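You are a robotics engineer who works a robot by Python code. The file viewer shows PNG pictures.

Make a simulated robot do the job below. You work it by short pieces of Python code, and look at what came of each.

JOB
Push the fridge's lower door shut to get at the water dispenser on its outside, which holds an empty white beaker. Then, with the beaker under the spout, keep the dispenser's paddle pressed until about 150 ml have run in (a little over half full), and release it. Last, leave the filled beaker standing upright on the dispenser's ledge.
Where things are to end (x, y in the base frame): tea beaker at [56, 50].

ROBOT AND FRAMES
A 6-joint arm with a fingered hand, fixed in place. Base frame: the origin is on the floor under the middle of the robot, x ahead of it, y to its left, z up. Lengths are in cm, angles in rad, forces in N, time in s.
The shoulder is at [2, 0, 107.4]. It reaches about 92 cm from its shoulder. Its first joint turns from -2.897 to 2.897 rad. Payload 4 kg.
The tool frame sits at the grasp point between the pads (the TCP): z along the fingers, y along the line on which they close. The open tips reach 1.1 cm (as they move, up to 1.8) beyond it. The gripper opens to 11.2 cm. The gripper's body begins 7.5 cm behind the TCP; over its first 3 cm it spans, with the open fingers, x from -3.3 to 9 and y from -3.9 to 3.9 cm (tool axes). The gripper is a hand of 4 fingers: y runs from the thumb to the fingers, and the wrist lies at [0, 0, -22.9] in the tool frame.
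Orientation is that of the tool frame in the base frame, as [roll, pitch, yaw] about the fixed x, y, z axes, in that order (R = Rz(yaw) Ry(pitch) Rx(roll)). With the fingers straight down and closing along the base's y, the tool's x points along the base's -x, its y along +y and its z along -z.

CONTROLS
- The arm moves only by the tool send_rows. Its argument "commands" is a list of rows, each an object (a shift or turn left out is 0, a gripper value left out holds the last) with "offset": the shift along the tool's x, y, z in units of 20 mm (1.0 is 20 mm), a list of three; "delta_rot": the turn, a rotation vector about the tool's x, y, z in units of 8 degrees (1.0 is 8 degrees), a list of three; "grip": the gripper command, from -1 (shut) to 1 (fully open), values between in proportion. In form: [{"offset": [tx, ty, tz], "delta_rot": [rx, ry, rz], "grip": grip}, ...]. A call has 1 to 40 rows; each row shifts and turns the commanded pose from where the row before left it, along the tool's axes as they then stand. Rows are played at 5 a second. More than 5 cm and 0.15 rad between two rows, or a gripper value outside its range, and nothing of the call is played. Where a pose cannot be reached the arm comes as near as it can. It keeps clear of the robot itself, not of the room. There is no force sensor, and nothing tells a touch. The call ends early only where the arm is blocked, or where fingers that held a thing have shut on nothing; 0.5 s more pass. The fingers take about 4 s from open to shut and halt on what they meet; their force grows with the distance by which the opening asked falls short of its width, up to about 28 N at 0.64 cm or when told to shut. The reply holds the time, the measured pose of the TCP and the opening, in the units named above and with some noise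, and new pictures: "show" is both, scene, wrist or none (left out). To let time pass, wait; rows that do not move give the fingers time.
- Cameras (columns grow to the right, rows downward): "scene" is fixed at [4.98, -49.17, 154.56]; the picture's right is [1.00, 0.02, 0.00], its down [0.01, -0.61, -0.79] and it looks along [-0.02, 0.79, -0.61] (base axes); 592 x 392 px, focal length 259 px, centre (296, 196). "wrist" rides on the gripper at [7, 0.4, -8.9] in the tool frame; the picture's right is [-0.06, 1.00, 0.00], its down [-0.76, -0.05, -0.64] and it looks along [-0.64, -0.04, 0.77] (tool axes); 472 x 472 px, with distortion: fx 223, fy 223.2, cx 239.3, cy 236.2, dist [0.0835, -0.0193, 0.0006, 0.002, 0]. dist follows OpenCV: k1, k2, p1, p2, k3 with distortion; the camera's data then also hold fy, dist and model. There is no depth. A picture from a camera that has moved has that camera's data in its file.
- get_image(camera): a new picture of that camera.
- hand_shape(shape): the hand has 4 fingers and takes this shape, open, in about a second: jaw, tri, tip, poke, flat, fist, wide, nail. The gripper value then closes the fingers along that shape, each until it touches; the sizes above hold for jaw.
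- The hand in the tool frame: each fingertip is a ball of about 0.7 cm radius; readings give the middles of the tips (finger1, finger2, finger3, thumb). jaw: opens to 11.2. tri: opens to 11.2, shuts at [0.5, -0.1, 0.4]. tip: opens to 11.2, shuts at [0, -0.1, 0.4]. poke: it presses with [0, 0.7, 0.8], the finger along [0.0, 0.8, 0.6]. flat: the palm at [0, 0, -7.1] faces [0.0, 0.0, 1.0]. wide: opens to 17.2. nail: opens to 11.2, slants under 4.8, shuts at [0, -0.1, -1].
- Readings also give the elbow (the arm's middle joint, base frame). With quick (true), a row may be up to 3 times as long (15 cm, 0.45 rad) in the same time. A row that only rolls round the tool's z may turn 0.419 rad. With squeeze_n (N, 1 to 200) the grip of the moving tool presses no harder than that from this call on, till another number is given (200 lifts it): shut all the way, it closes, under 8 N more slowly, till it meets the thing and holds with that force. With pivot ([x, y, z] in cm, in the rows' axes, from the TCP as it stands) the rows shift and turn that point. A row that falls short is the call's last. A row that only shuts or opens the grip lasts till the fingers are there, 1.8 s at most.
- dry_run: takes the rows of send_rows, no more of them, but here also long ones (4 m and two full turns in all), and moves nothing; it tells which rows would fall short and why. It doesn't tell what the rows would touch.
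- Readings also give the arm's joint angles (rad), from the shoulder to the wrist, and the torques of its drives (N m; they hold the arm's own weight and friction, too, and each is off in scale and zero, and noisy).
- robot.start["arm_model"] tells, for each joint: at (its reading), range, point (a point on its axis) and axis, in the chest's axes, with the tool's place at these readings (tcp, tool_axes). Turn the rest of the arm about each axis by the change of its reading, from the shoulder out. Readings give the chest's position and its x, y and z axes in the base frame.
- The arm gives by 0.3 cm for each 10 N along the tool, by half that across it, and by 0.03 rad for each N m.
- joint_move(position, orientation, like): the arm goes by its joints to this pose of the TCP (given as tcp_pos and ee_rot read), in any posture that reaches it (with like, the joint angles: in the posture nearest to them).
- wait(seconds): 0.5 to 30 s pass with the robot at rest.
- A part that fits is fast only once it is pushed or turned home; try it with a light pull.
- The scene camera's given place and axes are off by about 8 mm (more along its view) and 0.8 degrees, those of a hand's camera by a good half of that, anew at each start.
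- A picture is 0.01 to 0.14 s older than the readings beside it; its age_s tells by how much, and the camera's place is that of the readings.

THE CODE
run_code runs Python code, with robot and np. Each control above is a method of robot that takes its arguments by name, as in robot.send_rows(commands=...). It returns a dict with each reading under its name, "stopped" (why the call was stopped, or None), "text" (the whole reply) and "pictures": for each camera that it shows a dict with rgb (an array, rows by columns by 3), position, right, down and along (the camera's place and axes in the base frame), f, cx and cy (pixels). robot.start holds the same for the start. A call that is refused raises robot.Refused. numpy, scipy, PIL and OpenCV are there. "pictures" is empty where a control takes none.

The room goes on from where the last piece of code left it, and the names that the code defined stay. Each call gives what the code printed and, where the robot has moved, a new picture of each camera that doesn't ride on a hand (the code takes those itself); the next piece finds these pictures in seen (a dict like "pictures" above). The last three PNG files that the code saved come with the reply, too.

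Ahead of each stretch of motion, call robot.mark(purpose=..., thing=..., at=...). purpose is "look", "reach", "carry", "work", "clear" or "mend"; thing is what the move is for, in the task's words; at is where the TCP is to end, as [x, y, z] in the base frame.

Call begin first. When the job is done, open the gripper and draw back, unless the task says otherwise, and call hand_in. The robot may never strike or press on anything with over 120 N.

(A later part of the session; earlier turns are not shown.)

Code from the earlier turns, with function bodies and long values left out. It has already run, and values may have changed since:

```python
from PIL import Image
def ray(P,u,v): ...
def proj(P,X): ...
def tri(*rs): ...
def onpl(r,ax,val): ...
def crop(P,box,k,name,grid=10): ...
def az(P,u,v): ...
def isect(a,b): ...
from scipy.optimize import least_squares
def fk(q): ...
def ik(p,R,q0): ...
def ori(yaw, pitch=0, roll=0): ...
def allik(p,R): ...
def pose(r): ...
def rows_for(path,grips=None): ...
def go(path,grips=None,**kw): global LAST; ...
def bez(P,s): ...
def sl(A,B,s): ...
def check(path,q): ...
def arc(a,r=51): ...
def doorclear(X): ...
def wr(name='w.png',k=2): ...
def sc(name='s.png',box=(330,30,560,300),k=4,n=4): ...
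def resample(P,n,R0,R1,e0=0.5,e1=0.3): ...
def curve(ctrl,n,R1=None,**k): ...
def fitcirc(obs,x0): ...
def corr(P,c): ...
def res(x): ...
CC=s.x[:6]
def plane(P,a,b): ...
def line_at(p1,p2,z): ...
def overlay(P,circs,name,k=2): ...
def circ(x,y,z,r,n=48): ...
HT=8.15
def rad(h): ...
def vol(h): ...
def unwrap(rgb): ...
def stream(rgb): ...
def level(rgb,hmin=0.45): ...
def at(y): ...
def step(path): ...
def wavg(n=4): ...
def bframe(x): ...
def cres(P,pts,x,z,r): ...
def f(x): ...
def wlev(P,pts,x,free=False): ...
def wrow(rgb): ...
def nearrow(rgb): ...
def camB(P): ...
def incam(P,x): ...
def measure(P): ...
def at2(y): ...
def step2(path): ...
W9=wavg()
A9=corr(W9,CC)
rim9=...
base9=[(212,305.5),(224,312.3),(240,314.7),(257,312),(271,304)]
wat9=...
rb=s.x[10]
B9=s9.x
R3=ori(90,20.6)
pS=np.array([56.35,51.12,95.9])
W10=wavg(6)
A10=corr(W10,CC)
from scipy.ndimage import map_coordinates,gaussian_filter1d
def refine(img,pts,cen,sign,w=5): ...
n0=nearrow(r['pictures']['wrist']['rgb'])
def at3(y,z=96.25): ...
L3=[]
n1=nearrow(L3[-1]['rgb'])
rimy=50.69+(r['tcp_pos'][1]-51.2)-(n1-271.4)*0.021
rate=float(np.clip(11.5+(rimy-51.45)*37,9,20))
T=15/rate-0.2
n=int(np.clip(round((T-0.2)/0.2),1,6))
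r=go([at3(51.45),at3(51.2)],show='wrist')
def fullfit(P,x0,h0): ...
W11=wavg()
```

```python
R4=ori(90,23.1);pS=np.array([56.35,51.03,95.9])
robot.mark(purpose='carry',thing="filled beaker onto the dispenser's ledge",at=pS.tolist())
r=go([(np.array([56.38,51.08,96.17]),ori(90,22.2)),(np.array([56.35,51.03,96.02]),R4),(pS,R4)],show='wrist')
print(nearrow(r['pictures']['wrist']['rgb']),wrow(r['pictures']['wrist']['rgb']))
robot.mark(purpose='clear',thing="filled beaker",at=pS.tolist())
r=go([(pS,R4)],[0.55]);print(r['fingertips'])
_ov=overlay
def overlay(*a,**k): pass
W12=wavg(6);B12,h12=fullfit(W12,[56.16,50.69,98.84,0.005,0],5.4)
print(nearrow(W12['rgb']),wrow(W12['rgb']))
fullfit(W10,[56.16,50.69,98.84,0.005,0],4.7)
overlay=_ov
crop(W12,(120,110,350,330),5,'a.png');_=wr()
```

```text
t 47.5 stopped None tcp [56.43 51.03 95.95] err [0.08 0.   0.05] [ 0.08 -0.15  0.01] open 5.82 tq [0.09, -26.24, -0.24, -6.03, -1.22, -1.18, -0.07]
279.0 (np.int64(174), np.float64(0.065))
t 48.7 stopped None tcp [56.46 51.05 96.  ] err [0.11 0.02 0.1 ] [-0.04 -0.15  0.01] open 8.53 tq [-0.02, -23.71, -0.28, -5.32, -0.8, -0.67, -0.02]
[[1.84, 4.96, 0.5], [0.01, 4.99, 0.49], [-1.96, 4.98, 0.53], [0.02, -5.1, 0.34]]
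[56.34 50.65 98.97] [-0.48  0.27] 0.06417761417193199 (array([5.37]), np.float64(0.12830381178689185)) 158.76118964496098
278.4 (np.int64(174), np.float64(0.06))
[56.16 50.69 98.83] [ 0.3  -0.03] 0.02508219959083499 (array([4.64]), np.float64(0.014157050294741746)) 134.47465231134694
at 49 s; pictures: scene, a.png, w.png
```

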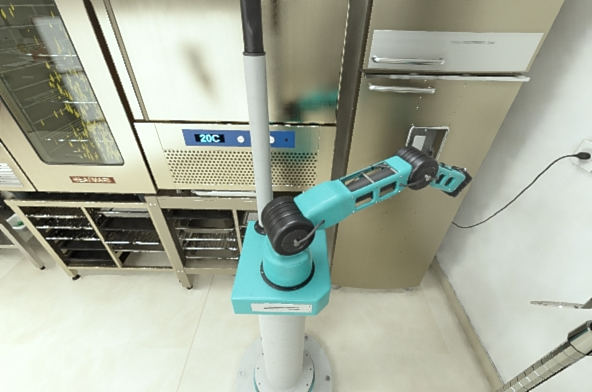

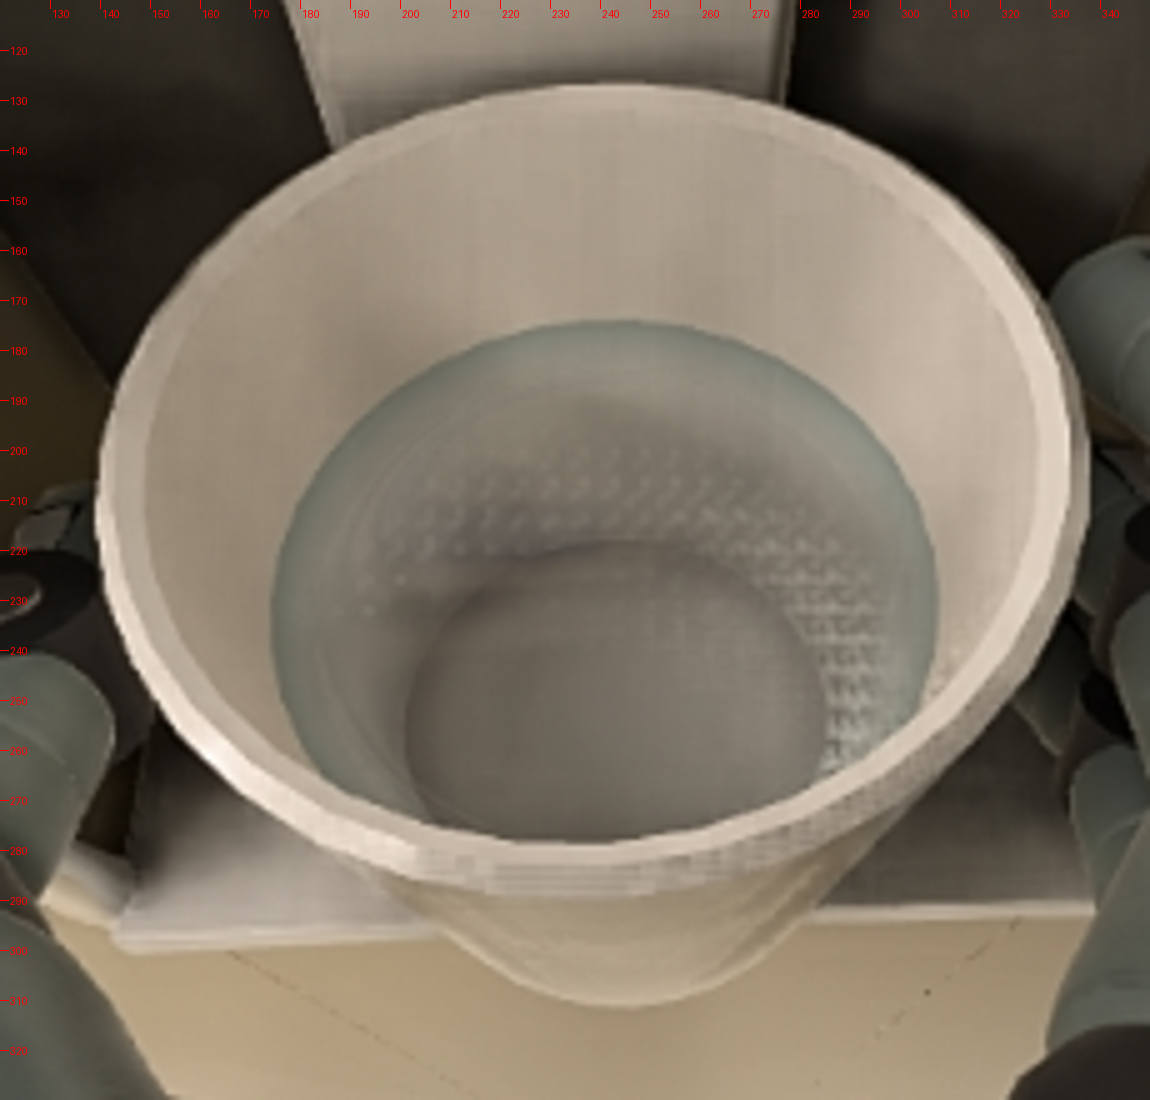

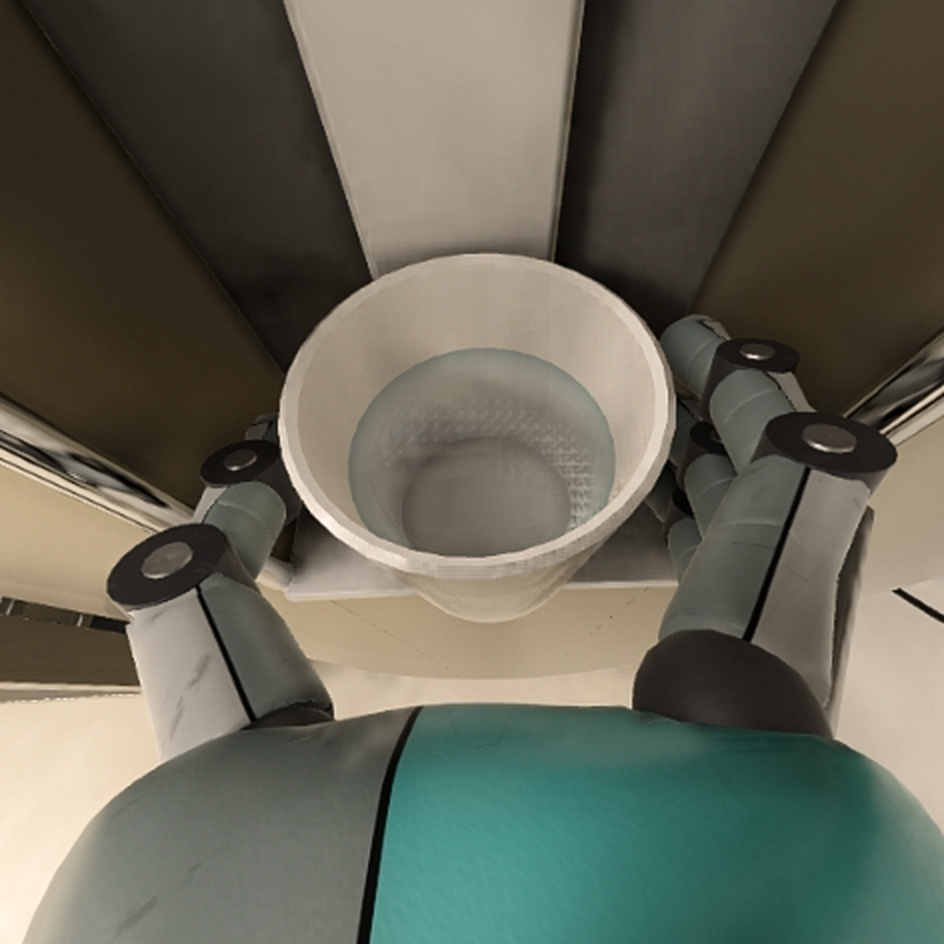

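```python
def overlay(*a,**k): pass
B12,h12=fullfit(W12,[56.46,50.62,98.86,0.003,0],5.6)
path=curve([(56.35,46,97.3),(56.35,42,99),(56.0,40.5,104)],12,ori(90,25),e0=0.6,e1=0.2)
robot.mark(purpose='clear',thing="filled beaker",at=path[-1][0].tolist())
r=go(path,[None]*7+[1]*5)
W13=wavg(6);B13,h13=fullfit(W13,B12,h12);overlay=_ov
crop(W13,(170,70,300,220),7,'a.png');_=wr();S5=sc(box=(330,30,560,340))
```

```text
[56.5  50.54 98.8 ] [ 0.33 -0.07] 0.03105534143439247 (array([5.61]), np.float64(0.02227949159373103)) 166.71192034460674
t 51.5 stopped None tcp [ 56.11  40.55 104.  ] err [0.11 0.05 0.  ] [0.15 0.13 0.13] open 11.22 tq [0.26, -22.24, -0.26, -4.84, -0.97, -0.58, -0.02]
[56.56 50.54 98.79] [ 0.09 -0.52] 0.05121554095567543 (array([5.5]), np.float64(0.0718838627662433)) 162.99112523703906
at 51 s; pictures: scene, a.png, w.png, s.png
```

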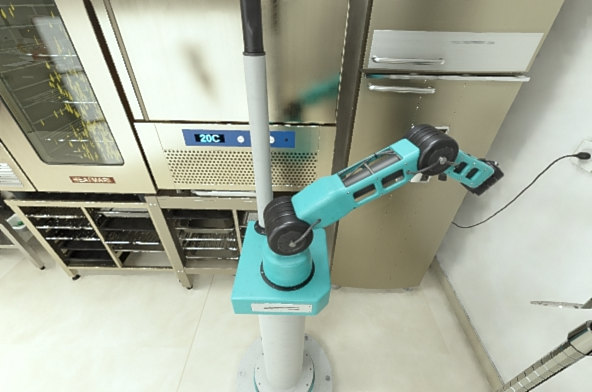

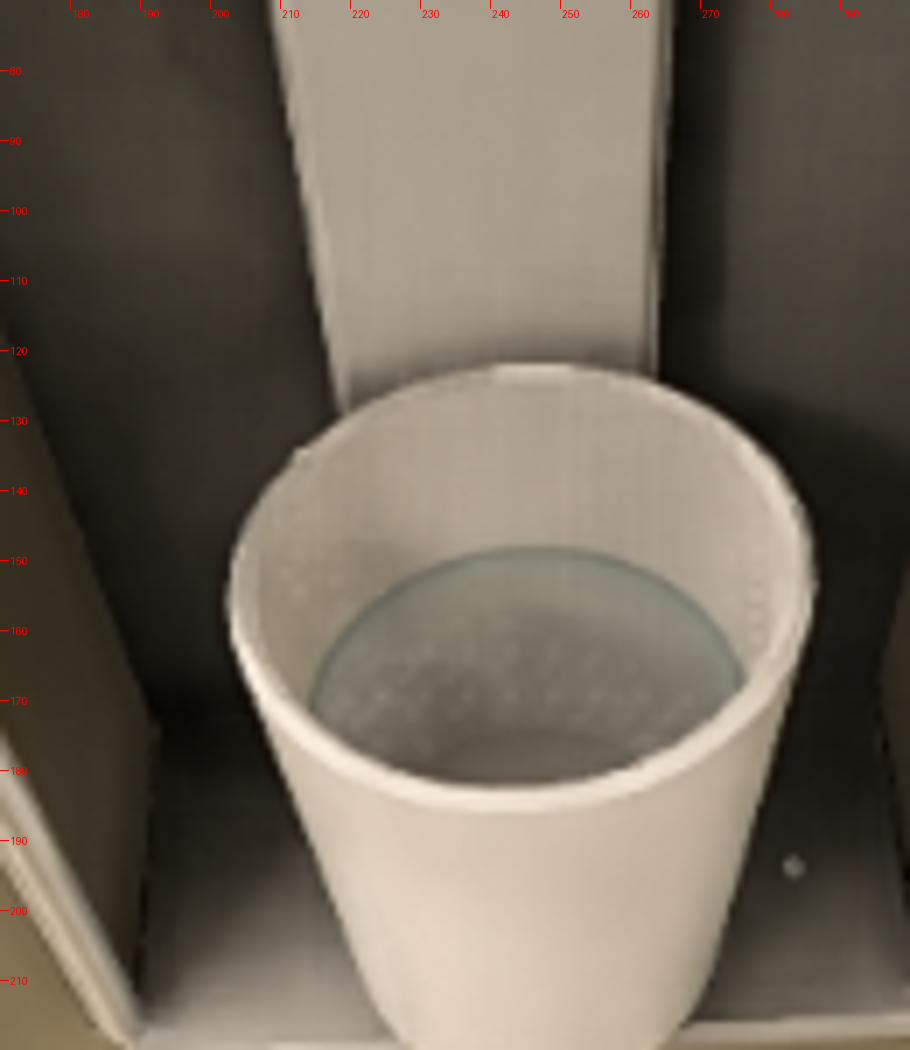

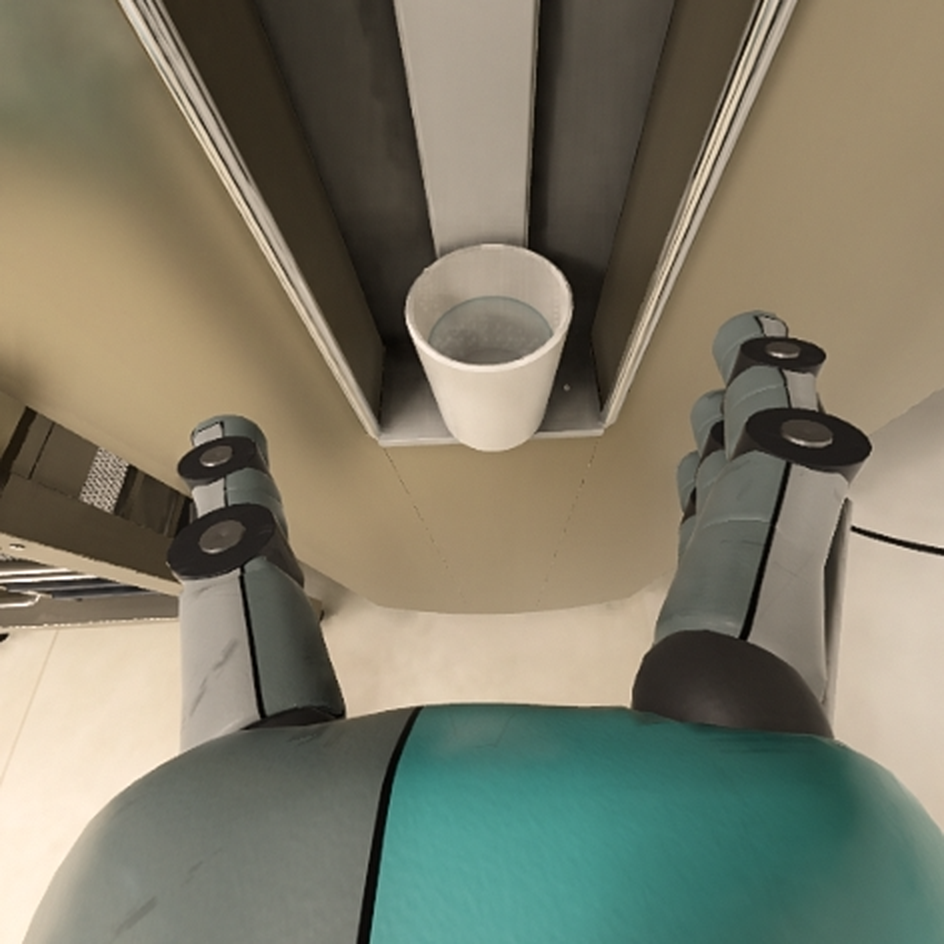

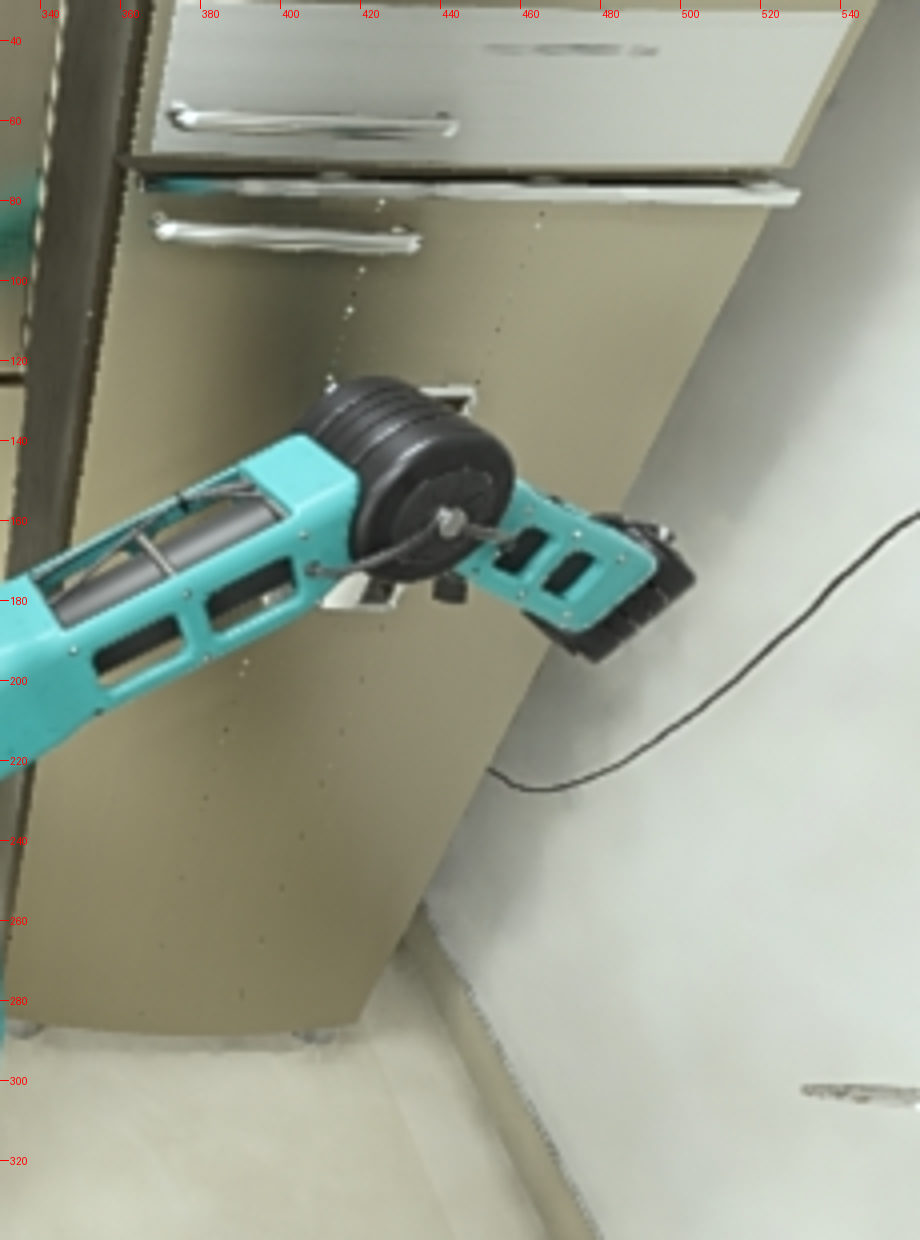

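Request:
hand_in()

```text
Handed in.
```

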